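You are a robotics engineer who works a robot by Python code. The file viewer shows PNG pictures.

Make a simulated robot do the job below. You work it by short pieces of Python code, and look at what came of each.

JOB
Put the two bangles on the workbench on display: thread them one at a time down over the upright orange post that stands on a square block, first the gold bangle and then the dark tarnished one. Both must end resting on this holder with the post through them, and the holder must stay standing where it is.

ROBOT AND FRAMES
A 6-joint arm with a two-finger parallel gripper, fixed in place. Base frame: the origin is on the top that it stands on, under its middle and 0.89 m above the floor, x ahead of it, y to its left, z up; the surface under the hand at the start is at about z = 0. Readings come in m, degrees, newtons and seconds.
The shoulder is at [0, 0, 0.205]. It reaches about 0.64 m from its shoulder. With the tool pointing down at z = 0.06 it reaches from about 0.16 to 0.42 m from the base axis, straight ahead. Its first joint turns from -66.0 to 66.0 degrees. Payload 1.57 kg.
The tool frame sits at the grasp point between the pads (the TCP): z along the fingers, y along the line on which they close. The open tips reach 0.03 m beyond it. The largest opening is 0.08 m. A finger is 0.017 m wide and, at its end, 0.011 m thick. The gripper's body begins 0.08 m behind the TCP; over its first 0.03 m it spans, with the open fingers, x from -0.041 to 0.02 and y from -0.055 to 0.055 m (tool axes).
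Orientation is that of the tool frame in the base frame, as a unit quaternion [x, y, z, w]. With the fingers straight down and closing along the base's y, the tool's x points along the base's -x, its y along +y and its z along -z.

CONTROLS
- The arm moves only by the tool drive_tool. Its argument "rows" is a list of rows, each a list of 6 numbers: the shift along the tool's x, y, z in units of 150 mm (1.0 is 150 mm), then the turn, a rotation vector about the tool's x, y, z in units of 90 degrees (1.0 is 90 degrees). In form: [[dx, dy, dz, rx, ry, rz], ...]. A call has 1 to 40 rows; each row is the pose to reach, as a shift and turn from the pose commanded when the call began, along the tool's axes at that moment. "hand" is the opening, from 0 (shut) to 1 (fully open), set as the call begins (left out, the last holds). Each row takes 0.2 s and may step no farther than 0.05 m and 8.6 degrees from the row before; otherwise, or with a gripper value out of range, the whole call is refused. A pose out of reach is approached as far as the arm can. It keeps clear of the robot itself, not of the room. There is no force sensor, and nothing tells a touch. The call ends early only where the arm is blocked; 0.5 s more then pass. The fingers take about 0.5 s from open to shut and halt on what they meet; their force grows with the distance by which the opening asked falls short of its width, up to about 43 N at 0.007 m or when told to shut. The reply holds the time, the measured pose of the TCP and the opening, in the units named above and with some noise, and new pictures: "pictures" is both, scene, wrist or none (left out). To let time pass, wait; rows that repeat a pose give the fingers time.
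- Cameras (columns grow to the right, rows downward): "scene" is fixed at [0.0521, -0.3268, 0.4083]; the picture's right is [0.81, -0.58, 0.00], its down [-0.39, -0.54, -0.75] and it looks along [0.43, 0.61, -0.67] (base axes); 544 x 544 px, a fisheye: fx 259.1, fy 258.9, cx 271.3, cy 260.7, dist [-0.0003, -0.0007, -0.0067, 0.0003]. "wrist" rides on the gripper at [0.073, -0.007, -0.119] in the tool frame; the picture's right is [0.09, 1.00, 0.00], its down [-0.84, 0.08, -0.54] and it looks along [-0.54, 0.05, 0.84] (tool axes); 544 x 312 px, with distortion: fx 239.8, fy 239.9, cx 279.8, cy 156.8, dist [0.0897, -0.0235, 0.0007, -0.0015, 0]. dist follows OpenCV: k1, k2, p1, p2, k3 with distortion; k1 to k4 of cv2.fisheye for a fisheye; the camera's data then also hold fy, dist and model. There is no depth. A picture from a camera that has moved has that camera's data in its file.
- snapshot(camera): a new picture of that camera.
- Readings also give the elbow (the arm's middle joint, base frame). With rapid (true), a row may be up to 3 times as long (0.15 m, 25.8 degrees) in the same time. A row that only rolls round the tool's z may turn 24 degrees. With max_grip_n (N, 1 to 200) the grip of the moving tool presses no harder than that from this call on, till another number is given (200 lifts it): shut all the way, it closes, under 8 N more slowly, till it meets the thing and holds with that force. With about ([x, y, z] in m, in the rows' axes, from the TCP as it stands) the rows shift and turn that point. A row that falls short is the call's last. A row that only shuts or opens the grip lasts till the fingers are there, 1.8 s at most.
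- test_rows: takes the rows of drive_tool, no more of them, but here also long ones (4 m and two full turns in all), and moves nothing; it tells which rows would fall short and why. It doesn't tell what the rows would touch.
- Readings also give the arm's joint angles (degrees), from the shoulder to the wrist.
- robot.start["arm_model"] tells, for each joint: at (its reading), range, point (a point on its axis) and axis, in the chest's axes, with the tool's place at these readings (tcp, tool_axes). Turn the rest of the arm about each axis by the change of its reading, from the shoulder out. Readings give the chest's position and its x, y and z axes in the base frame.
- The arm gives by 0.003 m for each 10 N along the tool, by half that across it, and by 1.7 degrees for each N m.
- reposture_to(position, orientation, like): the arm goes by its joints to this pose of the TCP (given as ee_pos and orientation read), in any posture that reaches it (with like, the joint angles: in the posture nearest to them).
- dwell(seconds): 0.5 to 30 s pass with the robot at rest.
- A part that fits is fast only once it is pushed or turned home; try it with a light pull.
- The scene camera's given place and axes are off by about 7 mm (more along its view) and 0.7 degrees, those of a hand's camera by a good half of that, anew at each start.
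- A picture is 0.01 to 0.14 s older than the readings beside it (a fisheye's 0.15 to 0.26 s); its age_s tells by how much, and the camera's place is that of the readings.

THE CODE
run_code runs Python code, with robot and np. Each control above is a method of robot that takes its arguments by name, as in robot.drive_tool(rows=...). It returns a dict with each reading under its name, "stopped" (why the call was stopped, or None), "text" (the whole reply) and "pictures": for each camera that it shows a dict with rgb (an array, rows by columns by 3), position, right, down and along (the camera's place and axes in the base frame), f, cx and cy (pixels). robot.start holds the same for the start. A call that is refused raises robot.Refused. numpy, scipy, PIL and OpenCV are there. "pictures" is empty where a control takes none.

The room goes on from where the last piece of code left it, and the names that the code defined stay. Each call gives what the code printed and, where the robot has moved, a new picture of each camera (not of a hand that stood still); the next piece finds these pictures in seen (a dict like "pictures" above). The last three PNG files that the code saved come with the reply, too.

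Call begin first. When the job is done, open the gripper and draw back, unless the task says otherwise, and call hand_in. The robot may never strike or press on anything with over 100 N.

Request:
begin()

```text
The code runs in /workdir/runs/start0.
time_s: 0.0
ee_pos: [0.1916, -0.0106, 0.2689]
orientation: [-0.001, 1.0, -0.001, 0.001]
width: 0.0798
joint angles: [-8.8, -6.3, 0.0, 88.4, -0.1, 97.8, 8.7]
elbow: [-0.0014, 0.0036, 0.4307]
chest position: [0.0005, -0.0005, 0.2037]
chest axes: [[1.0, 0.0, 0.0], [0.0, 1.0, 0.0], [0.0, 0.0, 1.0]]
at 0 s; pictures: scene, wrist
```

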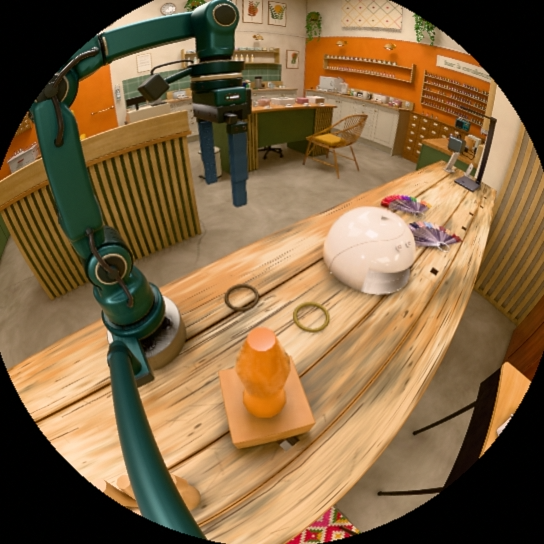

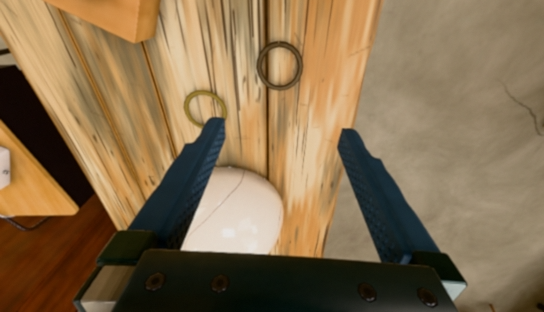

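```python
import cv2, json
from PIL import Image
print({k:v for k,v in robot.start.items() if k not in('pictures',)})
for c,p in robot.start['pictures'].items():
    print(c,{k:v for k,v in p.items() if k!='rgb'})
s=robot.start['pictures']['scene']['rgb']
Image.fromarray(s[260:470,180:390]).resize((1050,1050),Image.BICUBIC).save('a.png')
w=robot.start['pictures']['wrist']['rgb']
Image.fromarray(w).resize((1360,780),Image.BICUBIC).save('b.png')
```

```text
{'stopped': None, 'text': 'time_s: 0.0\nee_pos: [0.1916, -0.0106, 0.2689]\norientation: [-0.001, 1.0, -0.001, 0.001]\nwidth: 0.0798\njoint angles: [-8.8, -6.3, 0.0, 88.4, -0.1, 97.8, 8.7]\nelbow: [-0.0014, 0.0036, 0.4307]\nchest position: [0.0005, -0.0005, 0.2037]\nchest axes: [[1.0, 0.0, 0.0], [0.0, 1.0, 0.0], [0.0, 0.0, 1.0]]', 'time_s': 0.0, 'ee_pos': [0.1916, -0.0106, 0.2689], 'orientation': [-0.001, 1.0, -0.001, 0.001], 'width': 0.0798, 'joint angles': [-8.8, -6.3, 0.0, 88.4, -0.1, 97.8, 8.7], 'elbow': [-0.0014, 0.0036, 0.4307], 'chest position': [0.0005, -0.0005, 0.2037], 'chest axes': [[1.0, 0.0, 0.0], [0.0, 1.0, 0.0], [0.0, 0.0, 1.0]], 'arm_model': {'at': [-8.76, -6.3, 0.0, 88.37, -0.07, 97.84, 8.74], 'range': [[-64.0, 64.0], [-84.0, 118.0], [0.0, 0.0], [2.0, 147.0], [-164.0, 164.0], [-115.0, 115.0], [-172.0, 172.0]], 'point': [[0.0, 0.0, -0.105], [0.0, 0.0, 0.0], [-0.0074, -0.0011, 0.0676], [-0.0015, -0.0002, 0.228], [0.0558, 0.0086, 0.2598], [0.1905, -0.0116, 0.278], [0.1906, -0.0116, 0.219]], 'axis': [[0.0, 0.0, -1.0], [-0.1522, 0.9883, 0.0], [0.0, 0.0, 0.0], [-0.1522, 0.9883, 0.0], [0.9789, 0.1508, 0.138], [-0.1521, 0.9884, -0.0012], [0.0017, -0.001, -1.0]], 'slides': [False, False, False, False, False, False, False], 'tcp': [0.1909, -0.0118, 0.064], 'tool_axes': [[-1.0, -0.0001, -0.0017], [-0.0001, 1.0, -0.001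], [0.0017, -0.001, -1.0]]}}
scene {'position': array([ 0.0521, -0.3268,  0.4083]), 'right': array([ 0.8147, -0.5799,  0.    ]), 'down': array([-0.386 , -0.5423, -0.7463]), 'along': array([ 0.4328,  0.608 , -0.6657]), 'f': 259.1, 'cx': 271.3, 'cy': 260.7, 'fy': 258.9, 'dist': array([-0.0003, -0.0007, -0.0067,  0.0003]), 'model': 'fisheye', 'age_s': 0.244}
wrist {'position': array([ 0.1179, -0.0183,  0.3889]), 'right': array([-0.093 ,  0.9956, -0.0011]), 'down': array([0.8361, 0.0788, 0.543 ]), 'along': array([ 0.5407,  0.0495, -0.8398]), 'f': 239.8, 'cx': 279.8, 'cy': 156.8, 'fy': 239.9, 'dist': array([ 0.0897, -0.0235,  0.0007, -0.0015,  0.    ]), 'model': 'radial', 'age_s': 0.038}
at 0 s; pictures: a.png, b.png
```

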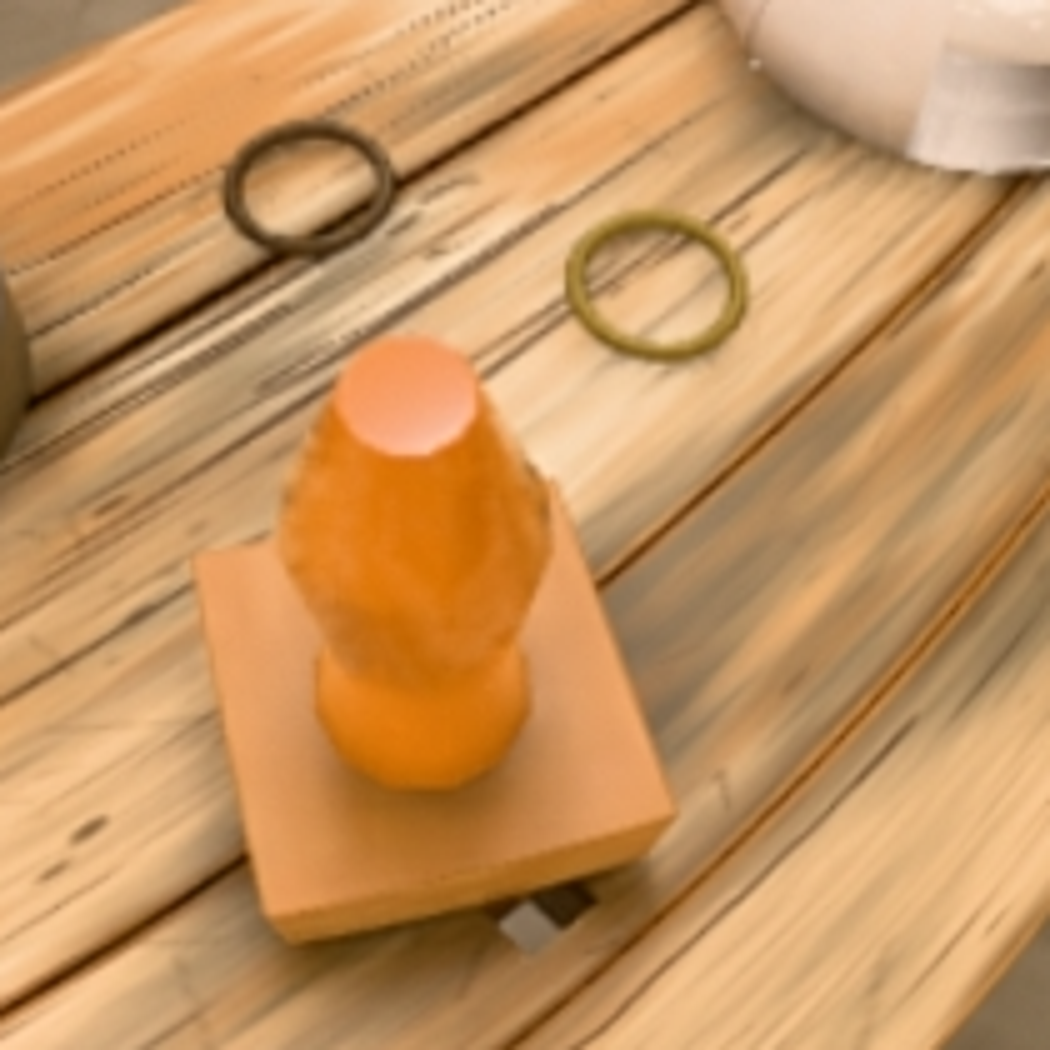

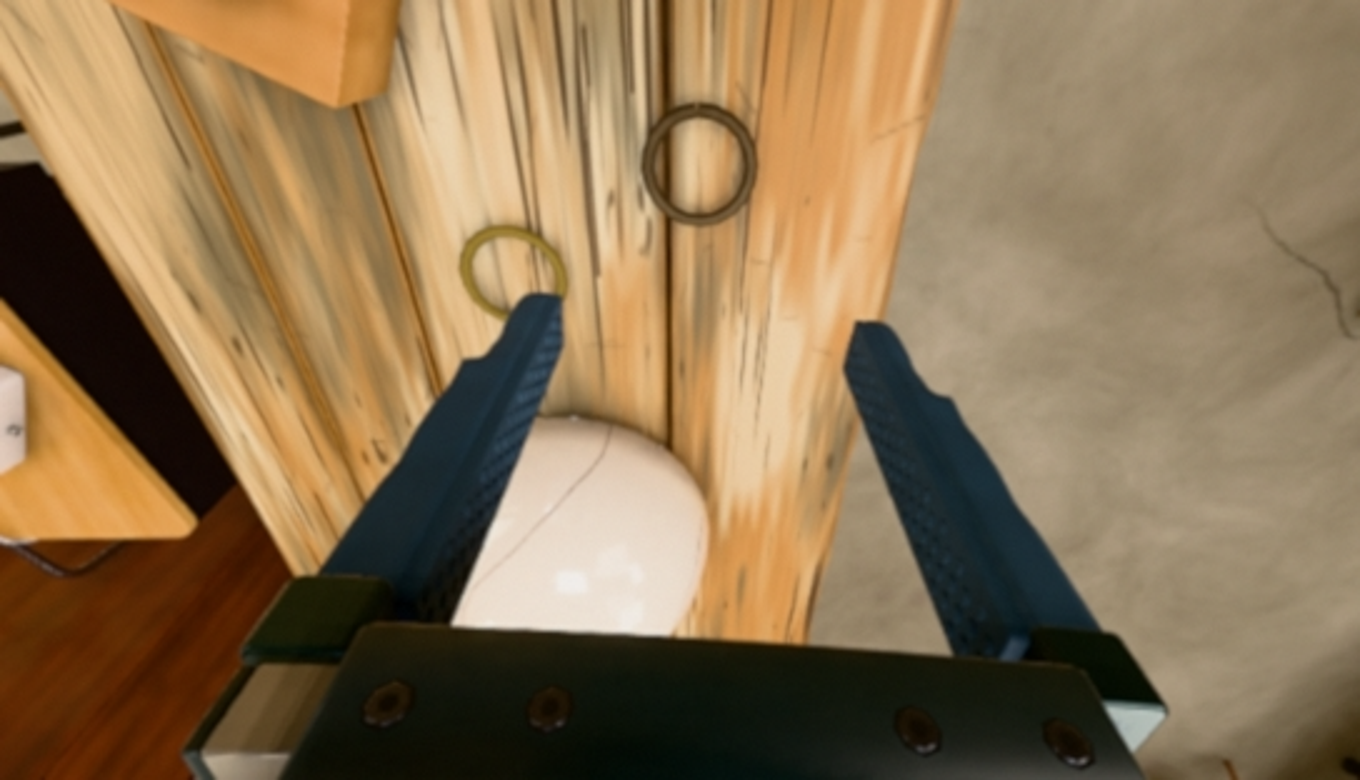

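```python
from scipy.spatial.transform import Rotation as Rot
from scipy.optimize import least_squares
def KD(p):
    return np.array([[p['f'],0,p['cx']],[0,p['fy'],p['cy']],[0,0,1.]]), np.array(p['dist'],float)
def Rc(p): return np.array([p['right'],p['down'],p['along']],float)
def rays(p,uv):
    K,D=KD(p); uv=np.array(uv,float).reshape(-1,1,2)
    if p['model']=='fisheye': n=cv2.fisheye.undistortPoints(uv,K,D)
    else: n=cv2.undistortPointsIter(uv,K,D,None,None,(3,50,1e-9))
    n=n.reshape(-1,2); d=np.c_[n,np.ones(len(n))]@Rc(p)
    return d/np.linalg.norm(d,axis=1)[:,None]
def onz(p,uv,z):
    d=rays(p,uv); o=np.array(p['position']); return o+d*((z-o[2])/d[:,2])[:,None]
def proj(p,P):
    K,D=KD(p); X=((np.array(P,float).reshape(-1,3)-p['position'])@Rc(p).T).reshape(-1,1,3)
    if p['model']=='fisheye': u,_=cv2.fisheye.projectPoints(X,np.zeros(3),np.zeros(3),K,D)
    else: u,_=cv2.projectPoints(X,np.zeros(3),np.zeros(3),K,D)
    return u.reshape(-1,2)
S0=robot.start['pictures']['scene']; W0=robot.start['pictures']['wrist']
np.set_printoptions(precision=4,suppress=True)
def sc(l): return [[180+(x+.5)/5-.5,260+(y+.5)/5-.5] for x,y in l]
def wr(l): return [[(x+.5)/2.5-.5,(y+.5)/2.5-.5] for x,y in l]
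print('gold scene',onz(S0,sc([(657,284),(566,280),(748,290),(655,208),(660,360)]),0.003))
print('dark scene',onz(S0,sc([(309,187),(222,190),(396,184),(309,119),(309,256)]),0.003))
print('gold wrist',onz(W0,wr([(513,273),(460,265),(567,280),(510,225)]),0.003))
print('dark wrist',onz(W0,wr([(699,163),(641,163),(757,163),(699,102),(699,225)]),0.003))
for z in (0.02,0.03,0.04):
    print(z,onz(S0,sc([(193,556),(556,480),(677,812),(272,918)]),z), onz(W0,wr([(338,106)]),z))
print(onz(S0,sc([(292,944),(650,855)]),0), onz(W0,wr([(385,92)]),0))
for z in (0.1,0.12,0.14,0.16,0.18): print(z,onz(S0,sc([(407,395),(335,395),(479,395)]),z))
```

```text
gold scene [[ 0.2843 -0.1327  0.003 ]
 [ 0.2572 -0.1101  0.003 ]
 [ 0.3109 -0.1566  0.003 ]
 [ 0.3089 -0.1033  0.003 ]
 [ 0.2621 -0.16    0.003 ]]
dark scene [[ 0.2008 -0.0122  0.003 ]
 [ 0.1701  0.0068  0.003 ]
 [ 0.231  -0.0313  0.003 ]
 [ 0.2205  0.0208  0.003 ]
 [ 0.1824 -0.0428  0.003 ]]
gold wrist [[ 0.2828 -0.1296  0.003 ]
 [ 0.2807 -0.1635  0.003 ]
 [ 0.2841 -0.094   0.003 ]
 [ 0.2503 -0.1288  0.003 ]]
dark wrist [[ 0.2007 -0.0117  0.003 ]
 [ 0.2041 -0.0468  0.003 ]
 [ 0.1974  0.0234  0.003 ]
 [ 0.1681 -0.0147  0.003 ]
 [ 0.2381 -0.0083  0.003 ]]
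0.02 [[ 0.0808 -0.1394  0.02  ]
 [ 0.1942 -0.1827  0.02  ]
 [ 0.1525 -0.2949  0.02  ]
 [ 0.0396 -0.2545  0.02  ]] [[ 0.1894 -0.209   0.02  ]]
0.03 [[ 0.0801 -0.1442  0.03  ]
 [ 0.1905 -0.1864  0.03  ]
 [ 0.1499 -0.2958  0.03  ]
 [ 0.0399 -0.2564  0.03  ]] [[ 0.1875 -0.2039  0.03  ]]
0.04 [[ 0.0793 -0.149   0.04  ]
 [ 0.1869 -0.1901  0.04  ]
 [ 0.1473 -0.2966  0.04  ]
 [ 0.0402 -0.2582  0.04  ]] [[ 0.1855 -0.1987  0.04  ]]
[[ 0.0394 -0.261   0.    ]
 [ 0.1423 -0.2992  0.    ]] [[ 0.1828 -0.1919  0.    ]]
0.1 [[ 0.1481 -0.1676  0.1   ]
 [ 0.1318 -0.1564  0.1   ]
 [ 0.1642 -0.179   0.1   ]]
0.12 [[ 0.1419 -0.1779  0.12  ]
 [ 0.1267 -0.1674  0.12  ]
 [ 0.1569 -0.1886  0.12  ]]
0.14 [[ 0.1357 -0.1883  0.14  ]
 [ 0.1215 -0.1785  0.14  ]
 [ 0.1497 -0.1982  0.14  ]]
0.16 [[ 0.1294 -0.1986  0.16  ]
 [ 0.1163 -0.1896  0.16  ]
 [ 0.1424 -0.2077  0.16  ]]
0.18 [[ 0.1232 -0.2089  0.18  ]
 [ 0.1112 -0.2006  0.18  ]
 [ 0.1351 -0.2173  0.18  ]]
at 0 s; pictures: none, as the robot has not moved
```

```python
from scipy.spatial.transform import Slerp
def ori(yaw,tilt=0,flip=False):
    a=np.radians(yaw); t=np.radians(tilt)
    z=np.array([np.sin(t)*np.cos(a),np.sin(t)*np.sin(a),-np.cos(t)]); y=np.array([-np.sin(a),np.cos(a),0.])
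    if flip: y=-y
    return Rot.from_matrix(np.c_[np.cross(y,z),y,z])
cur={'p':np.array(robot.start['ee_pos']),'R':Rot.from_quat(robot.start['orientation'])}
def mkrows(p,R,step=0.025,astep=6,ease=True):
    p=np.array(p,float); p0=cur['p']; R0=cur['R']
    dp=R0.inv().apply(p-p0); rv=(R0.inv()*R).as_rotvec()
    n=int(max(1,np.ceil(np.linalg.norm(dp)/step),np.ceil(np.degrees(np.linalg.norm(rv))/astep)))
    s=np.arange(1,n+1)/n
    return [list(map(float,np.r_[dp*k/0.15,rv*k/(np.pi/2)])) for k in s]
def test(p,R):
    r=robot.test_rows(rows=mkrows(p,R,0.04,8)[:40]); print(r['text']); return r
last={}
def go(p,R=None,step=0.025,astep=6,pics='none',quiet=False,**kw):
    global last
    if R is None: R=cur['R']
    rows=mkrows(p,R,step,astep)
    assert len(rows)<=40,len(rows)
    r=robot.drive_tool(rows=rows,pictures=pics,**kw) if pics!='none' else robot.drive_tool(rows=rows,**kw)
    e=np.array(r['ee_pos'])-p; ea=np.degrees((R.inv()*Rot.from_quat(r['orientation'])).as_rotvec())
    if r['stopped'] or np.linalg.norm(e)>0.006:
        print('!!',r['text']); cur['p']=np.array(r['ee_pos']); cur['R']=Rot.from_quat(r['orientation']); last=r
        raise RuntimeError('fell short')
    cur['p']=np.array(p,float); cur['R']=R; last=r
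    if not quiet: print('t',r['time_s'],'pos',r['ee_pos'],'err',e,'ang',ea.round(1),'w',r['width'],'q',r['joint angles'])
    return r
def snap(c):
    return robot.snapshot(camera=c)['pictures'][c]
def show(p,name,box=None,k=2):
    im=p['rgb'] if isinstance(p,dict) else p
    if box: im=im[box[1]:box[3],box[0]:box[2]]
    Image.fromarray(np.ascontiguousarray(im)).resize((int(im.shape[1]*k),int(im.shape[0]*k)),Image.BICUBIC).save(name)
test([0.22,-0.06,0.27],ori(-110,20))
```

```text
every row is in reach
at 0 s; pictures: scene, wrist
```

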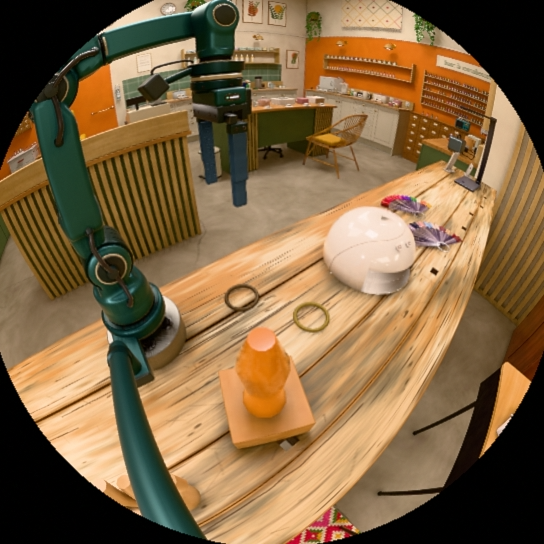

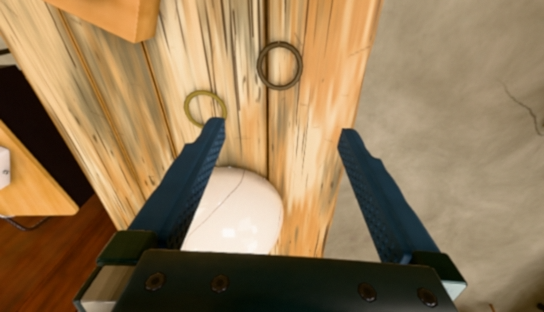

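```python
go([0.22,-0.06,0.27],ori(-110,20))
W1=snap('wrist'); show(W1,'a.png',k=2.5)
```

```text
t 4.3 pos [0.2193, -0.0622, 0.2706] err [-0.0007 -0.0022  0.0006] ang [ 0.3 -0.1  0.1] w 0.0798 q [-10.7, 7.1, 0.0, 80.6, -17.4, 102.6, 118.5]
at 4 s; pictures: scene, wrist, a.png
```

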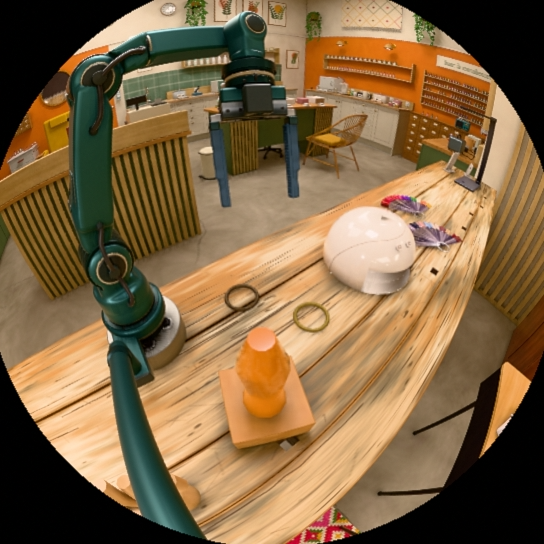

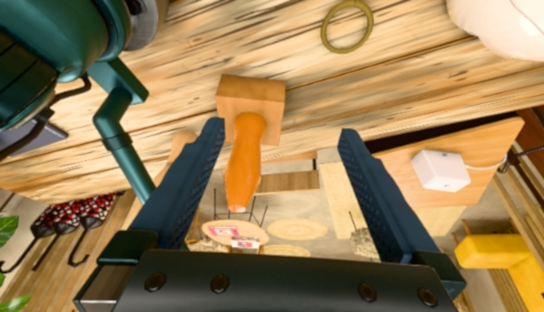

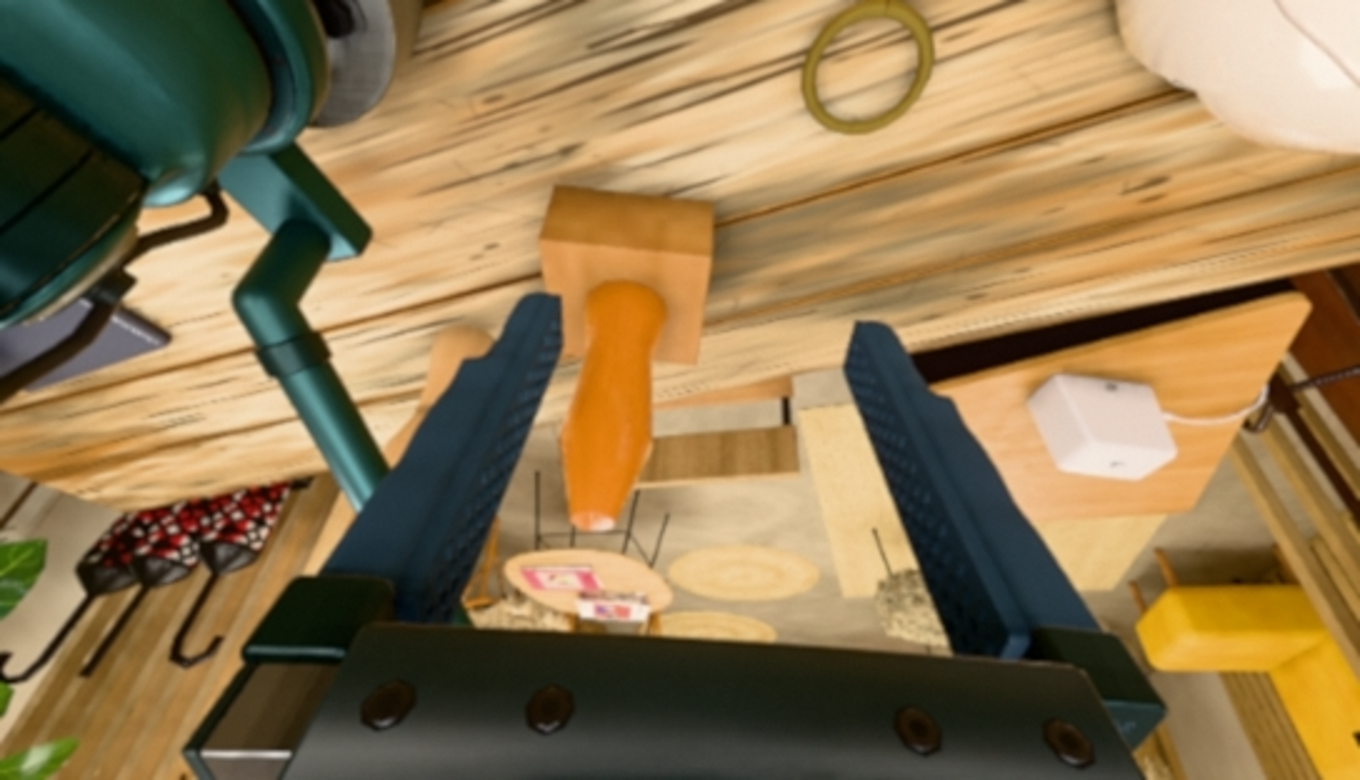

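```python
def tri(obs):
    A=np.zeros((3,3));b=np.zeros(3);L=[]
    for p,uv in obs:
        d=rays(p,[uv])[0];o=np.array(p['position']);M=np.eye(3)-np.outer(d,d);A+=M;b+=M@o;L.append((M,o))
    X=np.linalg.solve(A,b); return X,[round(float(np.linalg.norm(M@(X-o))),4) for M,o in L]
print('top',tri([(S0,sc([(407,395)])[0]),(W1,wr([(593,521)])[0])]))
print('c1',tri([(S0,sc([(193,556)])[0]),(W1,wr([(540,238)])[0])]))
print('c2',tri([(S0,sc([(556,480)])[0]),(W1,wr([(713,255)])[0]),(W0,wr([(338,106)])[0])]))
print('c3',tri([(S0,sc([(677,812)])[0]),(W1,wr([(697,364)])[0])]))
print(onz(W1,wr([(555,185),(713,203),(868,66)]),0))
show(W1,'a.png',(195,60,315,230),6)
```

```text
top (array([ 0.1127, -0.2281,  0.2164]), [0.0009, 0.0009])
c1 (array([ 0.0805, -0.1583,  0.0561]), [0.0028, 0.0028])
c2 (array([ 0.1831, -0.1948,  0.0534]), [0.0011, 0.003, 0.0027])
c3 (array([ 0.1445, -0.2982,  0.0545]), [0.001, 0.001])
[[ 0.0823 -0.1598  0.    ]
 [ 0.1825 -0.1978  0.    ]
 [ 0.2877 -0.1341  0.    ]]
at 4 s; pictures: a.png
```

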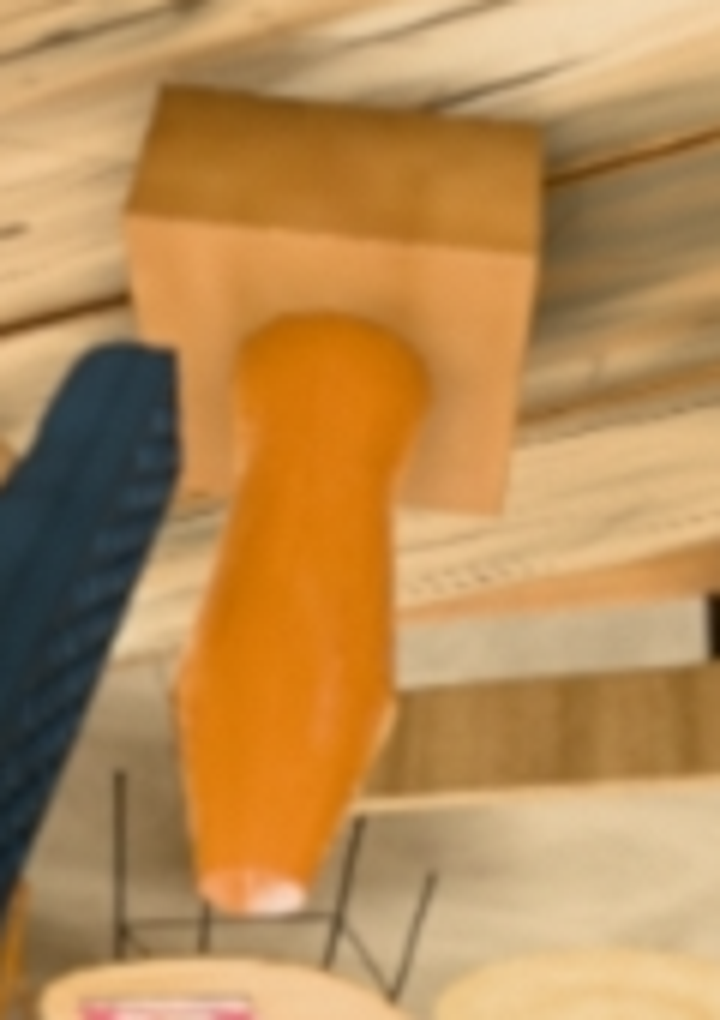

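```python
def axdist(p,uv,c):
    d=rays(p,[uv])[0];o=np.array(p['position']); t=((np.array(c)-o[:2])@d[:2])/(d[:2]@d[:2]); X=o+t*d
    n=np.array([-d[1],d[0]])/np.linalg.norm(d[:2]); return round(float((X[:2]-c)@n),4),round(float(X[2]),4)
def cr(l,x0,y0,k): return [[x0+(x+.5)/k-.5,y0+(y+.5)/k-.5] for x,y in l]
c=np.array([0.1127,-0.2281])
for a,b in [((200,885),(306,897)),((175,690),(396,705)),((240,470),(395,485)),((236,375),(430,390))]:
    u=cr([a,b],195,60,6); A=axdist(W1,u[0],c);B=axdist(W1,u[1],c); print(A,B,'dia',abs(A[0]-B[0]))
for a,b in [((335,395),(479,395)),((279,530),(553,525)),((316,700),(530,695))]:
    u=sc([a,b]); A=axdist(S0,u[0],c);B=axdist(S0,u[1],c); print(A,B,'dia',abs(A[0]-B[0]))
```

```text
(-0.0109, 0.2167) (0.0125, 0.2166) dia 0.0234
(-0.0252, 0.1687) (0.0281, 0.1645) dia 0.0533
(-0.0205, 0.0964) (0.0217, 0.0927) dia 0.0422
(-0.0267, 0.0625) (0.0288, 0.0551) dia 0.0555
(0.0131, 0.2197) (-0.0114, 0.2168) dia 0.0245
(0.0279, 0.1779) (-0.0268, 0.1725) dia 0.0547
(0.0309, 0.0723) (-0.0275, 0.0612) dia 0.0584
at 4 s; pictures: none, as the robot has not moved
```

```python
views=[]
def look(p,R,**kw):
    go(p,R,**kw); r=robot.dwell(seconds=0.5); w=snap('wrist'); w=dict(w); w['ee']=np.array(r['ee_pos']); w['q']=np.array(r['orientation']); w['cmd']=(np.array(p),R); views.append(w); return w
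for p,R in [([0.16,-0.17,0.27],ori(-130,0)),([0.20,-0.21,0.26],ori(-170,5)),([0.12,-0.15,0.27],ori(-85,0))]:
    test(p,R)
a=look([0.16,-0.17,0.27],ori(-130,0)); show(a,'a.png',k=2.5)
```

```text
every row is in reach
every row is in reach
every row is in reach
t 6.1 pos [0.1598, -0.1726, 0.2689] err [-0.0002 -0.0026 -0.0011] ang [-0.2  0.3 -0.2] w 0.0798 q [37.8, 5.2, 0.0, 75.6, 0.3, 99.0, 92.2]
at 7 s; pictures: scene, wrist, a.png
```

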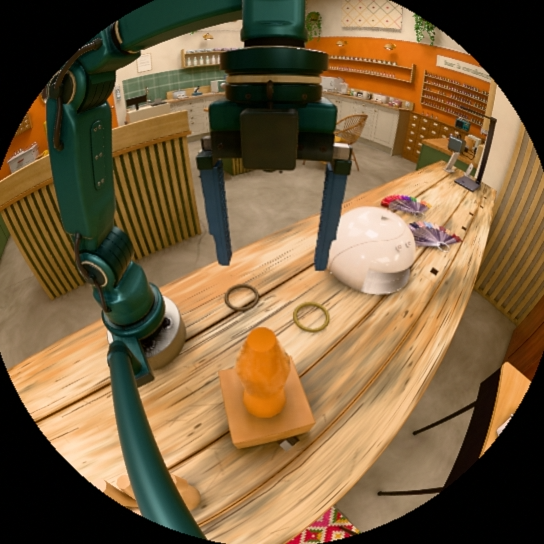

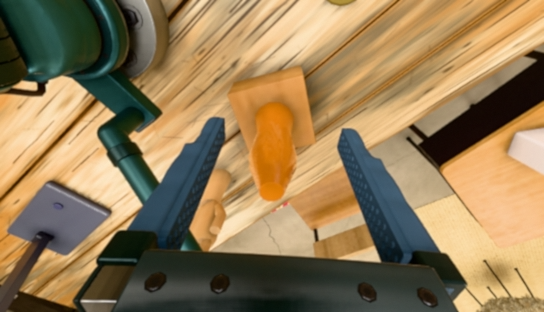

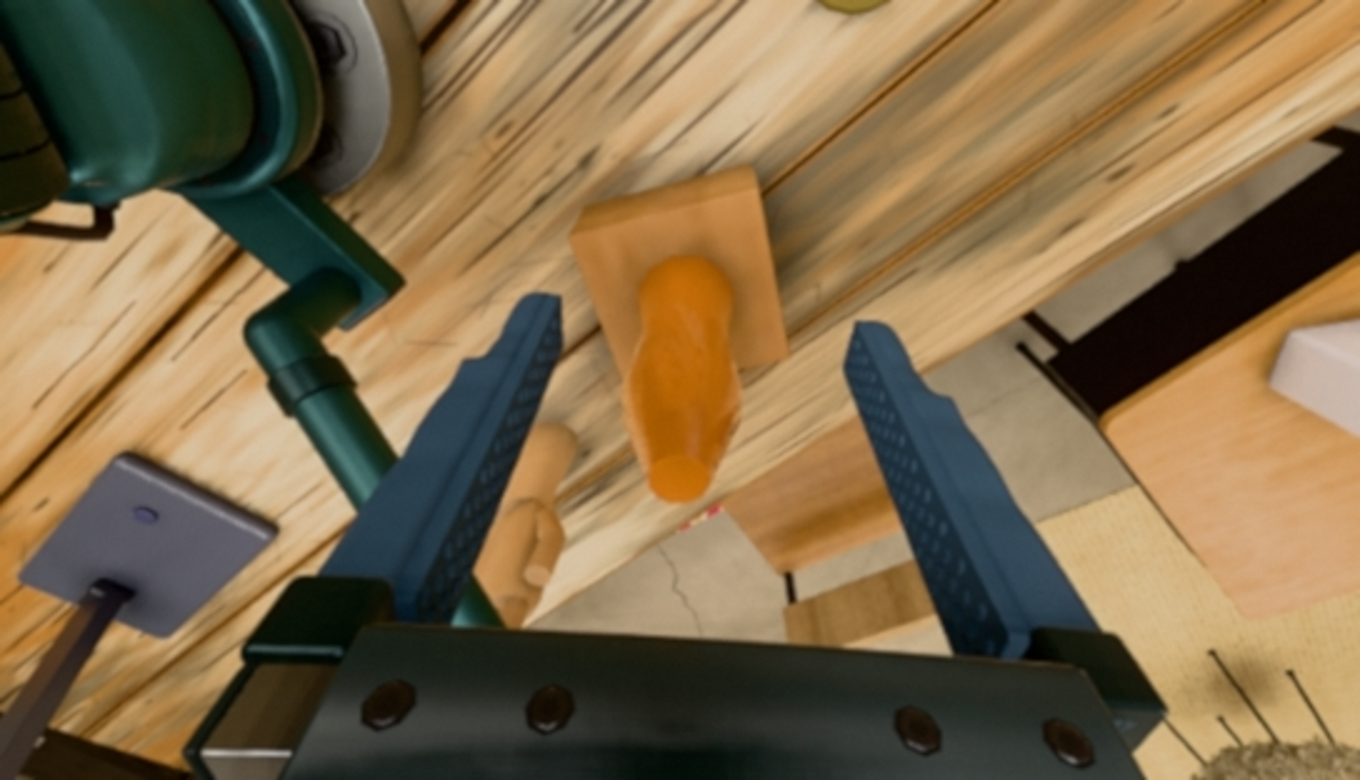

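```python
def meas(n=6):
    P=[];Q=[]
    for i in range(n):
        r=robot.dwell(seconds=0.5); P.append(r['ee_pos']); Q.append(r['orientation'])
    return np.mean(P,0),Rot.from_quat(Q).mean(),np.std(P,0)
m=meas(); print(m[0]-cur['p'],m[2],np.degrees((cur['R'].inv()*m[1]).as_rotvec()))
b=look([0.20,-0.21,0.26],ori(-170,5)); show(b,'a.png',k=2.5)
m=meas(); print(m[0]-cur['p'],m[2],np.degrees((cur['R'].inv()*m[1]).as_rotvec()))
c_=look([0.13,-0.15,0.27],ori(-85,0)); show(c_,'b.png',k=2.5)
m=meas(); print(m[0]-cur['p'],m[2],np.degrees((cur['R'].inv()*m[1]).as_rotvec()))
```

```text
[-0.0001 -0.0025 -0.001 ] [0. 0. 0.] [-0.2562  0.007  -0.0546]
t 11.6 pos [0.2, -0.2109, 0.2593] err [ 0.     -0.0009 -0.0007] ang [-0.  -0.1  0.4] w 0.0798 q [35.9, 25.4, 0.0, 50.4, -3.8, 107.8, 133.4]
[-0.     -0.0008 -0.0006] [0. 0. 0.] [-0.007  -0.0665  0.2348]
t 18.6 pos [0.1282, -0.1516, 0.2696] err [-0.0018 -0.0016 -0.0004] ang [-0.3  0.1  0.2] w 0.0798 q [38.2, -4.2, 0.0, 86.0, 0.3, 98.1, 47.0]
[-0.0016 -0.0017 -0.0004] [0. 0. 0.] [-0.2535  0.2322  0.218 ]
at 22 s; pictures: scene, wrist, a.png, b.png
```

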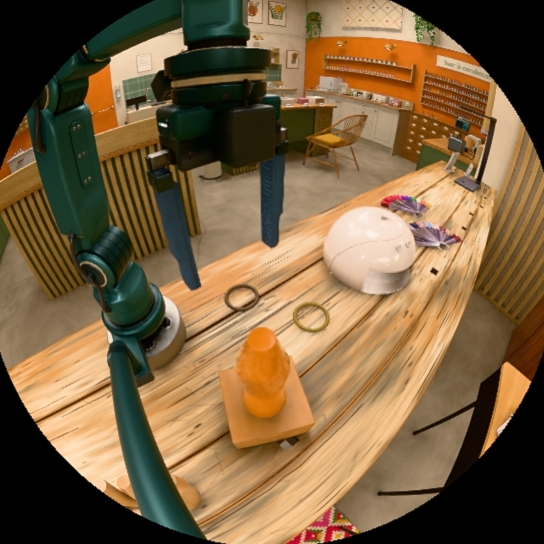

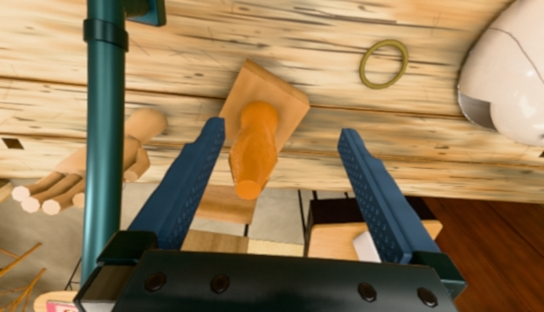

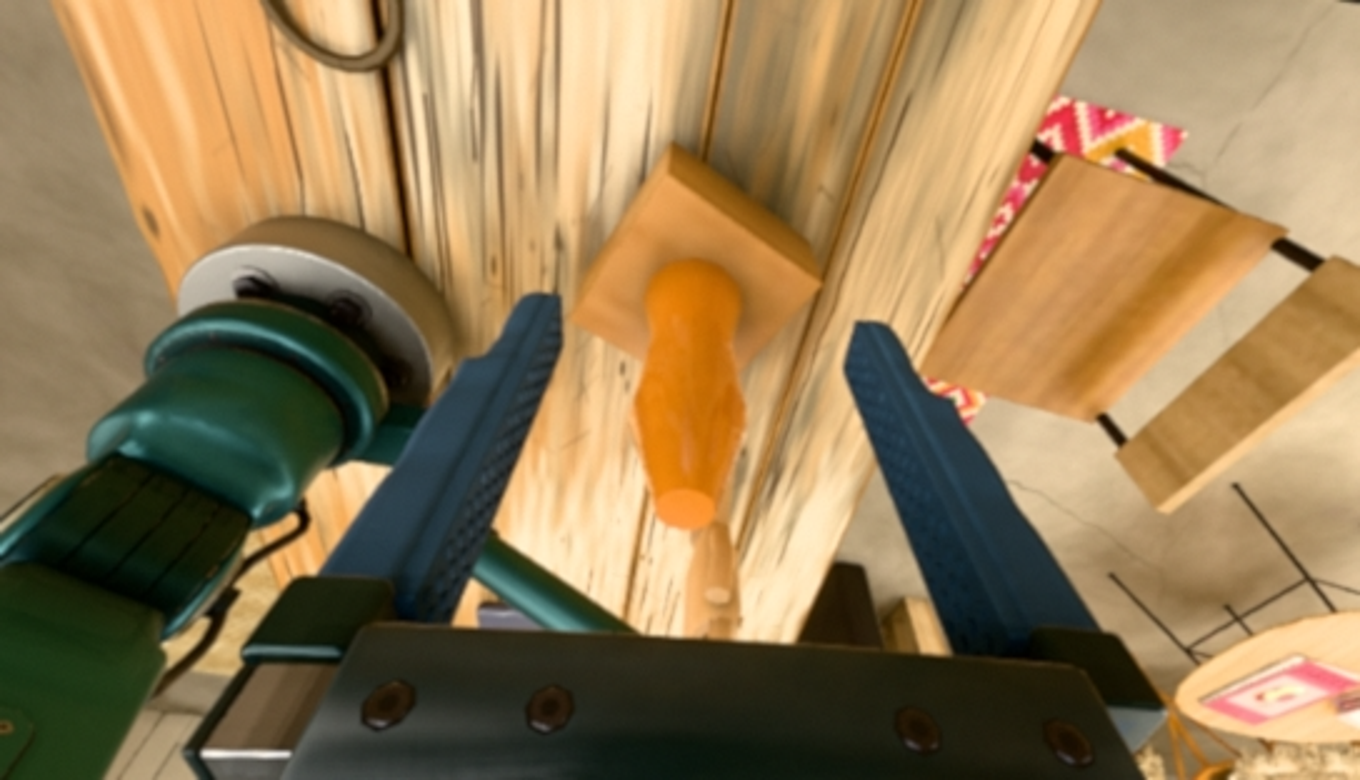

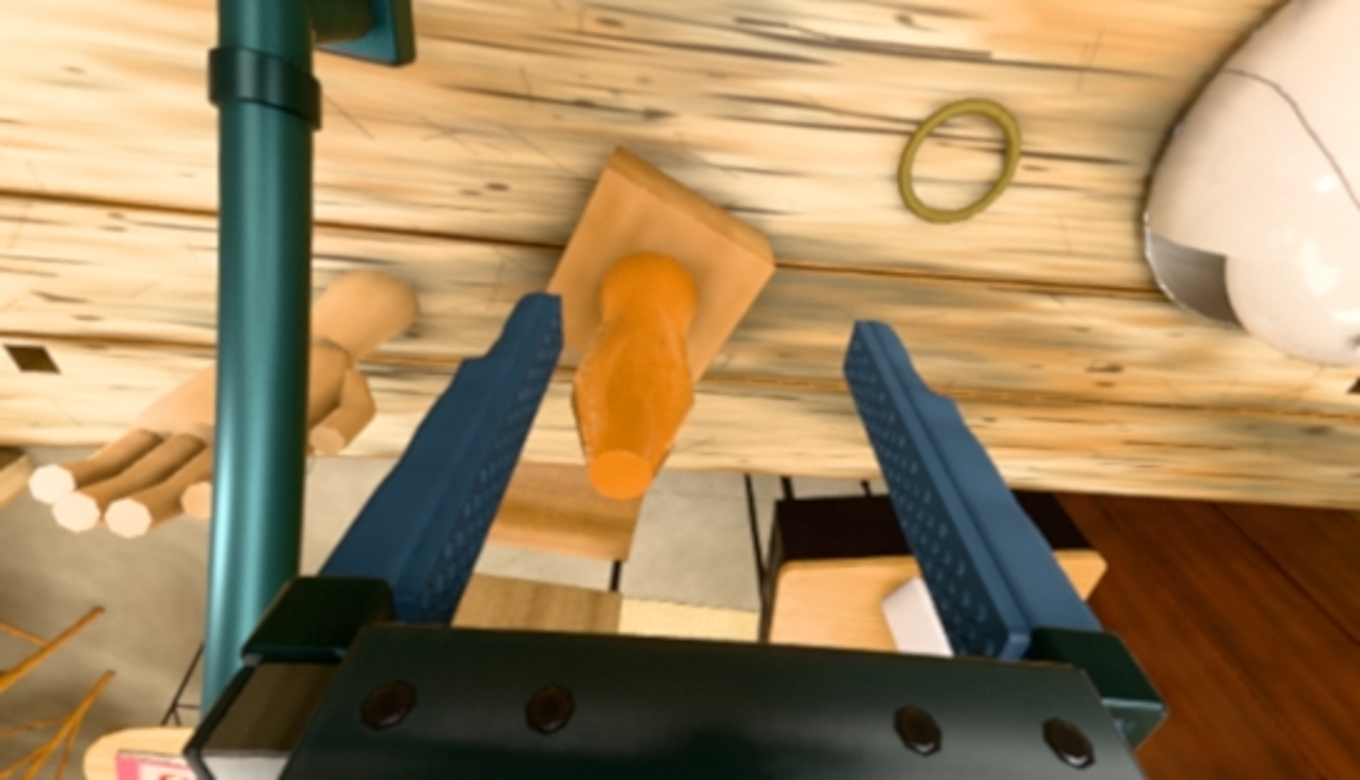

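```python
go([0.27,-0.11,0.25],ori(-20,0))
d=look([0.284,-0.132,0.06],ori(0,0)); show(d,'a.png',k=2.5)
```

```text
t 24.8 pos [0.2679, -0.1125, 0.2482] err [-0.0021 -0.0025 -0.0018] ang [-0.1  0.4  0. ] w 0.0798 q [14.7, 20.8, 0.0, 60.1, 0.1, 99.4, 5.3]
t 26.9 pos [0.2818, -0.1341, 0.0589] err [-0.0022 -0.0021 -0.0011] ang [-0.1  0.2  0.3] w 0.0798 q [18.0, 34.3, 0.0, 95.6, 0.0, 50.3, -17.7]
at 28 s; pictures: scene, wrist, a.png
```

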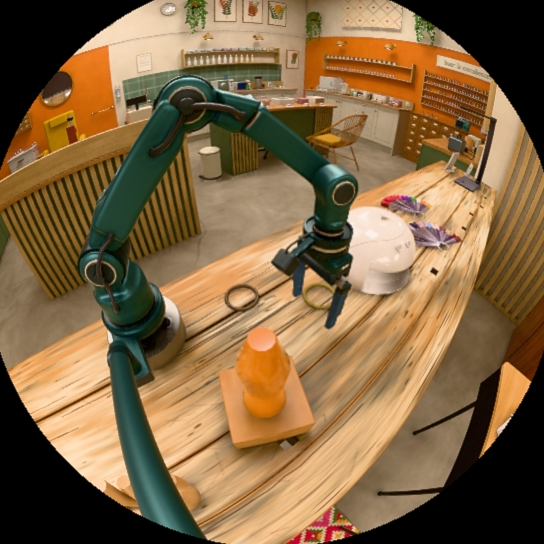

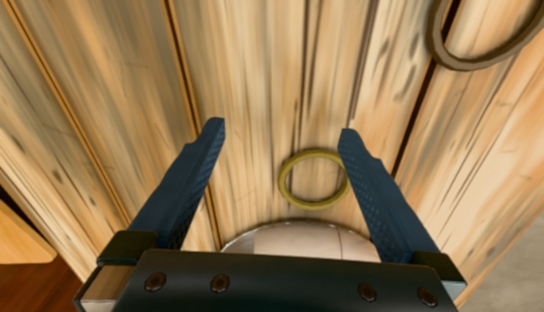

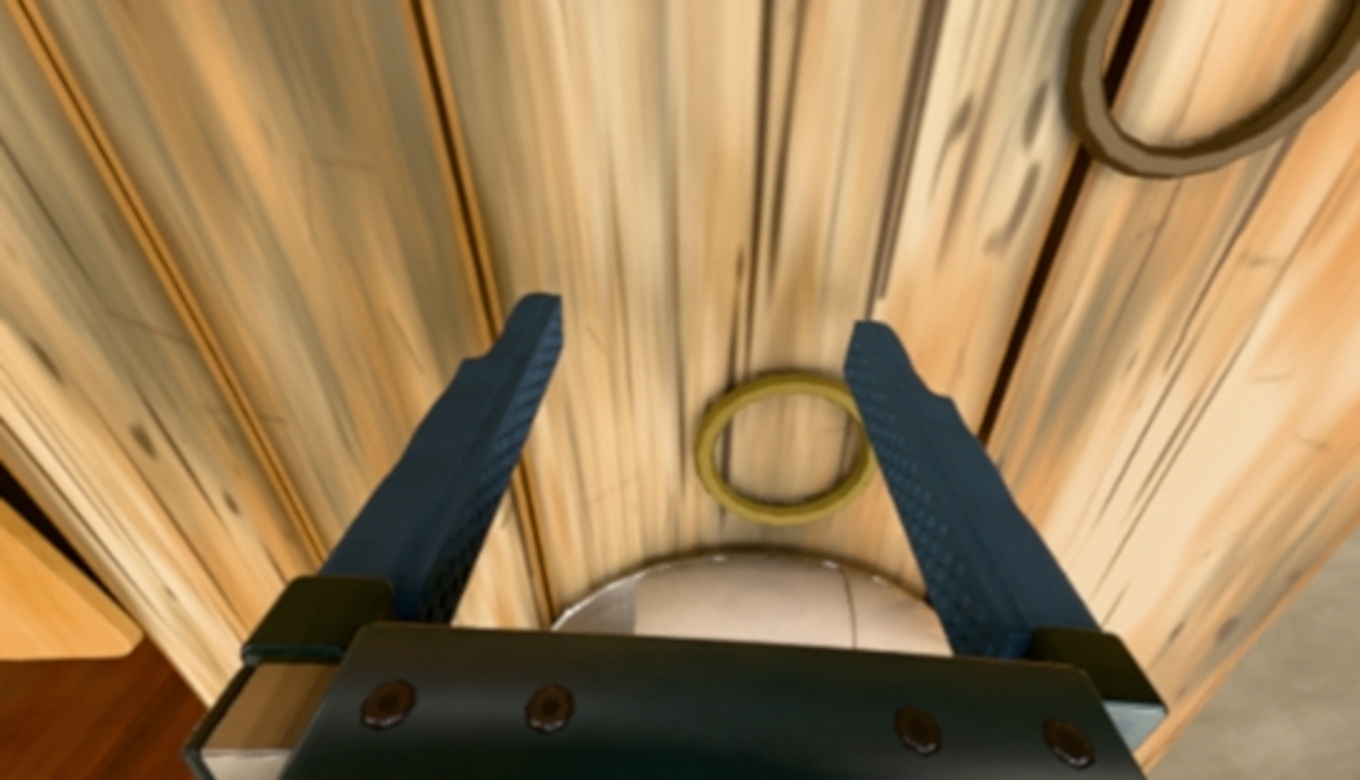

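```python
print('gold now',onz(d,wr([(790,447),(696,450),(790,369),(780,525)]),0.003))
print('dark edge',onz(d,wr([(1160,178),(1066,90)]),0.003))
robot.dwell(seconds=2)
S=snap('scene'); W=snap('wrist')
Image.fromarray(np.hstack([S0['rgb'][230:350,210:380],S['rgb'][230:350,210:380]])).resize((1360,480),Image.BICUBIC).save('a.png')
show(W,'b.png',k=2.5)
```

```text
gold now [[ 0.3436 -0.0964  0.003 ]
 [ 0.3481 -0.131   0.003 ]
 [ 0.3105 -0.1019  0.003 ]
 [ 0.3832 -0.0939  0.003 ]]
dark edge [[ 0.242  -0.0117  0.003 ]
 [ 0.2227 -0.0459  0.003 ]]
at 30 s; pictures: scene, wrist, a.png, b.png
```

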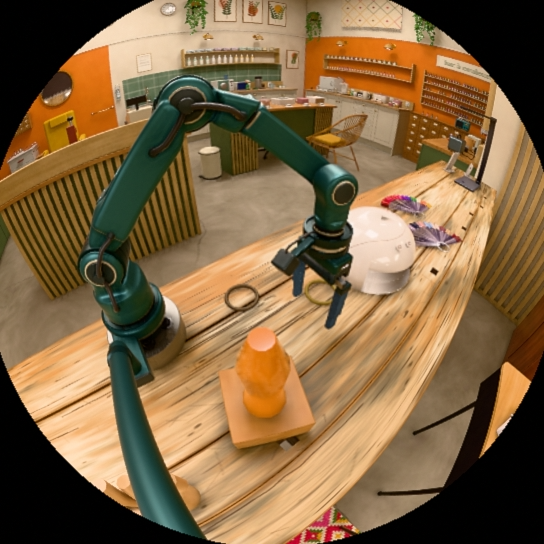

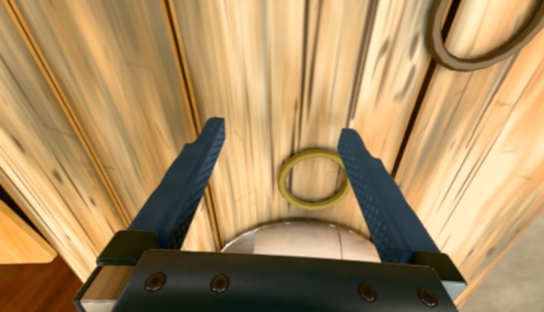

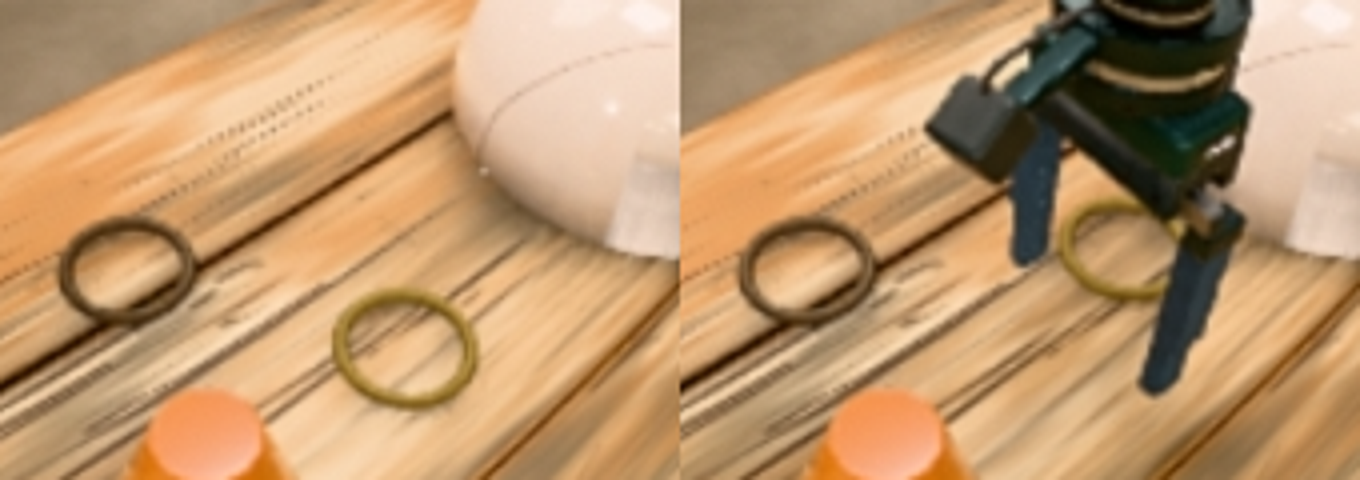

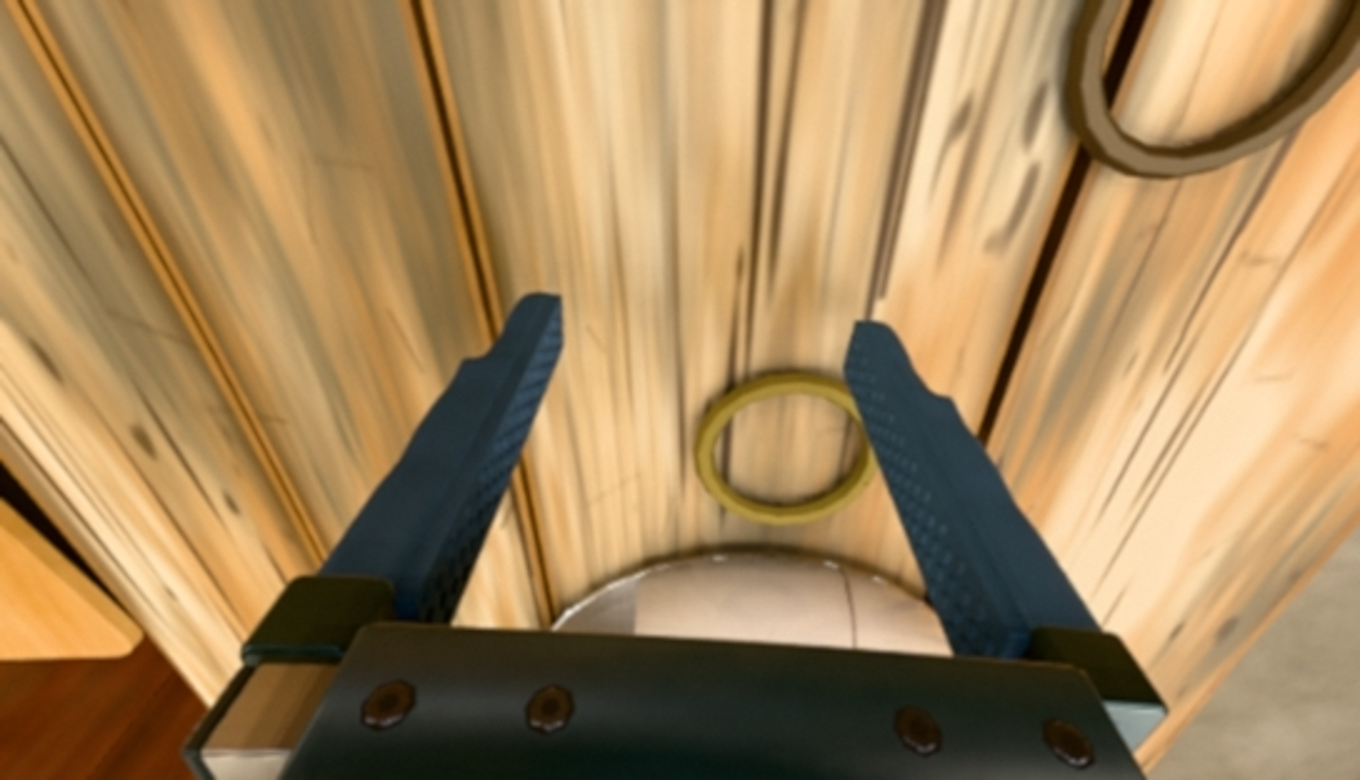

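```python
e=look([0.345,-0.096,0.06],ori(0,0)); show(e,'a.png',(180,40,380,220),5)
f=look([0.335,-0.090,0.06],ori(40,10)); show(f,'b.png',k=2.5)
go([0.30,-0.06,0.08],ori(10,0))
g=look([0.215,-0.012,0.055],ori(0,0)); show(g,'c.png',k=2.5)
```

```text
t 30.7 pos [0.3441, -0.0978, 0.0576] err [-0.0009 -0.0018 -0.0024] ang [0.  0.3 0.5] w 0.0798 q [9.2, 45.3, 0.0, 74.6, -0.1, 60.4, -8.8]
t 33.2 pos [0.335, -0.0905, 0.0594] err [ 0.     -0.0005 -0.0006] ang [-0.1 -0.1 -0.2] w 0.0798 q [13.7, 38.0, 0.0, 87.5, 10.8, 49.1, -60.5]
t 35.3 pos [0.3004, -0.0597, 0.0804] err [0.0004 0.0003 0.0004] ang [ 0.1 -0.2 -0.1] w 0.0798 q [3.8, 29.7, 0.0, 96.8, -0.1, 53.3, -13.9]
t 36.7 pos [0.2149, -0.0125, 0.0572] err [-0.0001 -0.0005  0.0022] ang [0.  0.1 0.2] w 0.0798 q [-7.5, 15.7, 0.0, 130.5, 0.0, 33.8, 7.7]
at 37 s; pictures: scene, wrist, a.png, b.png, c.png
```

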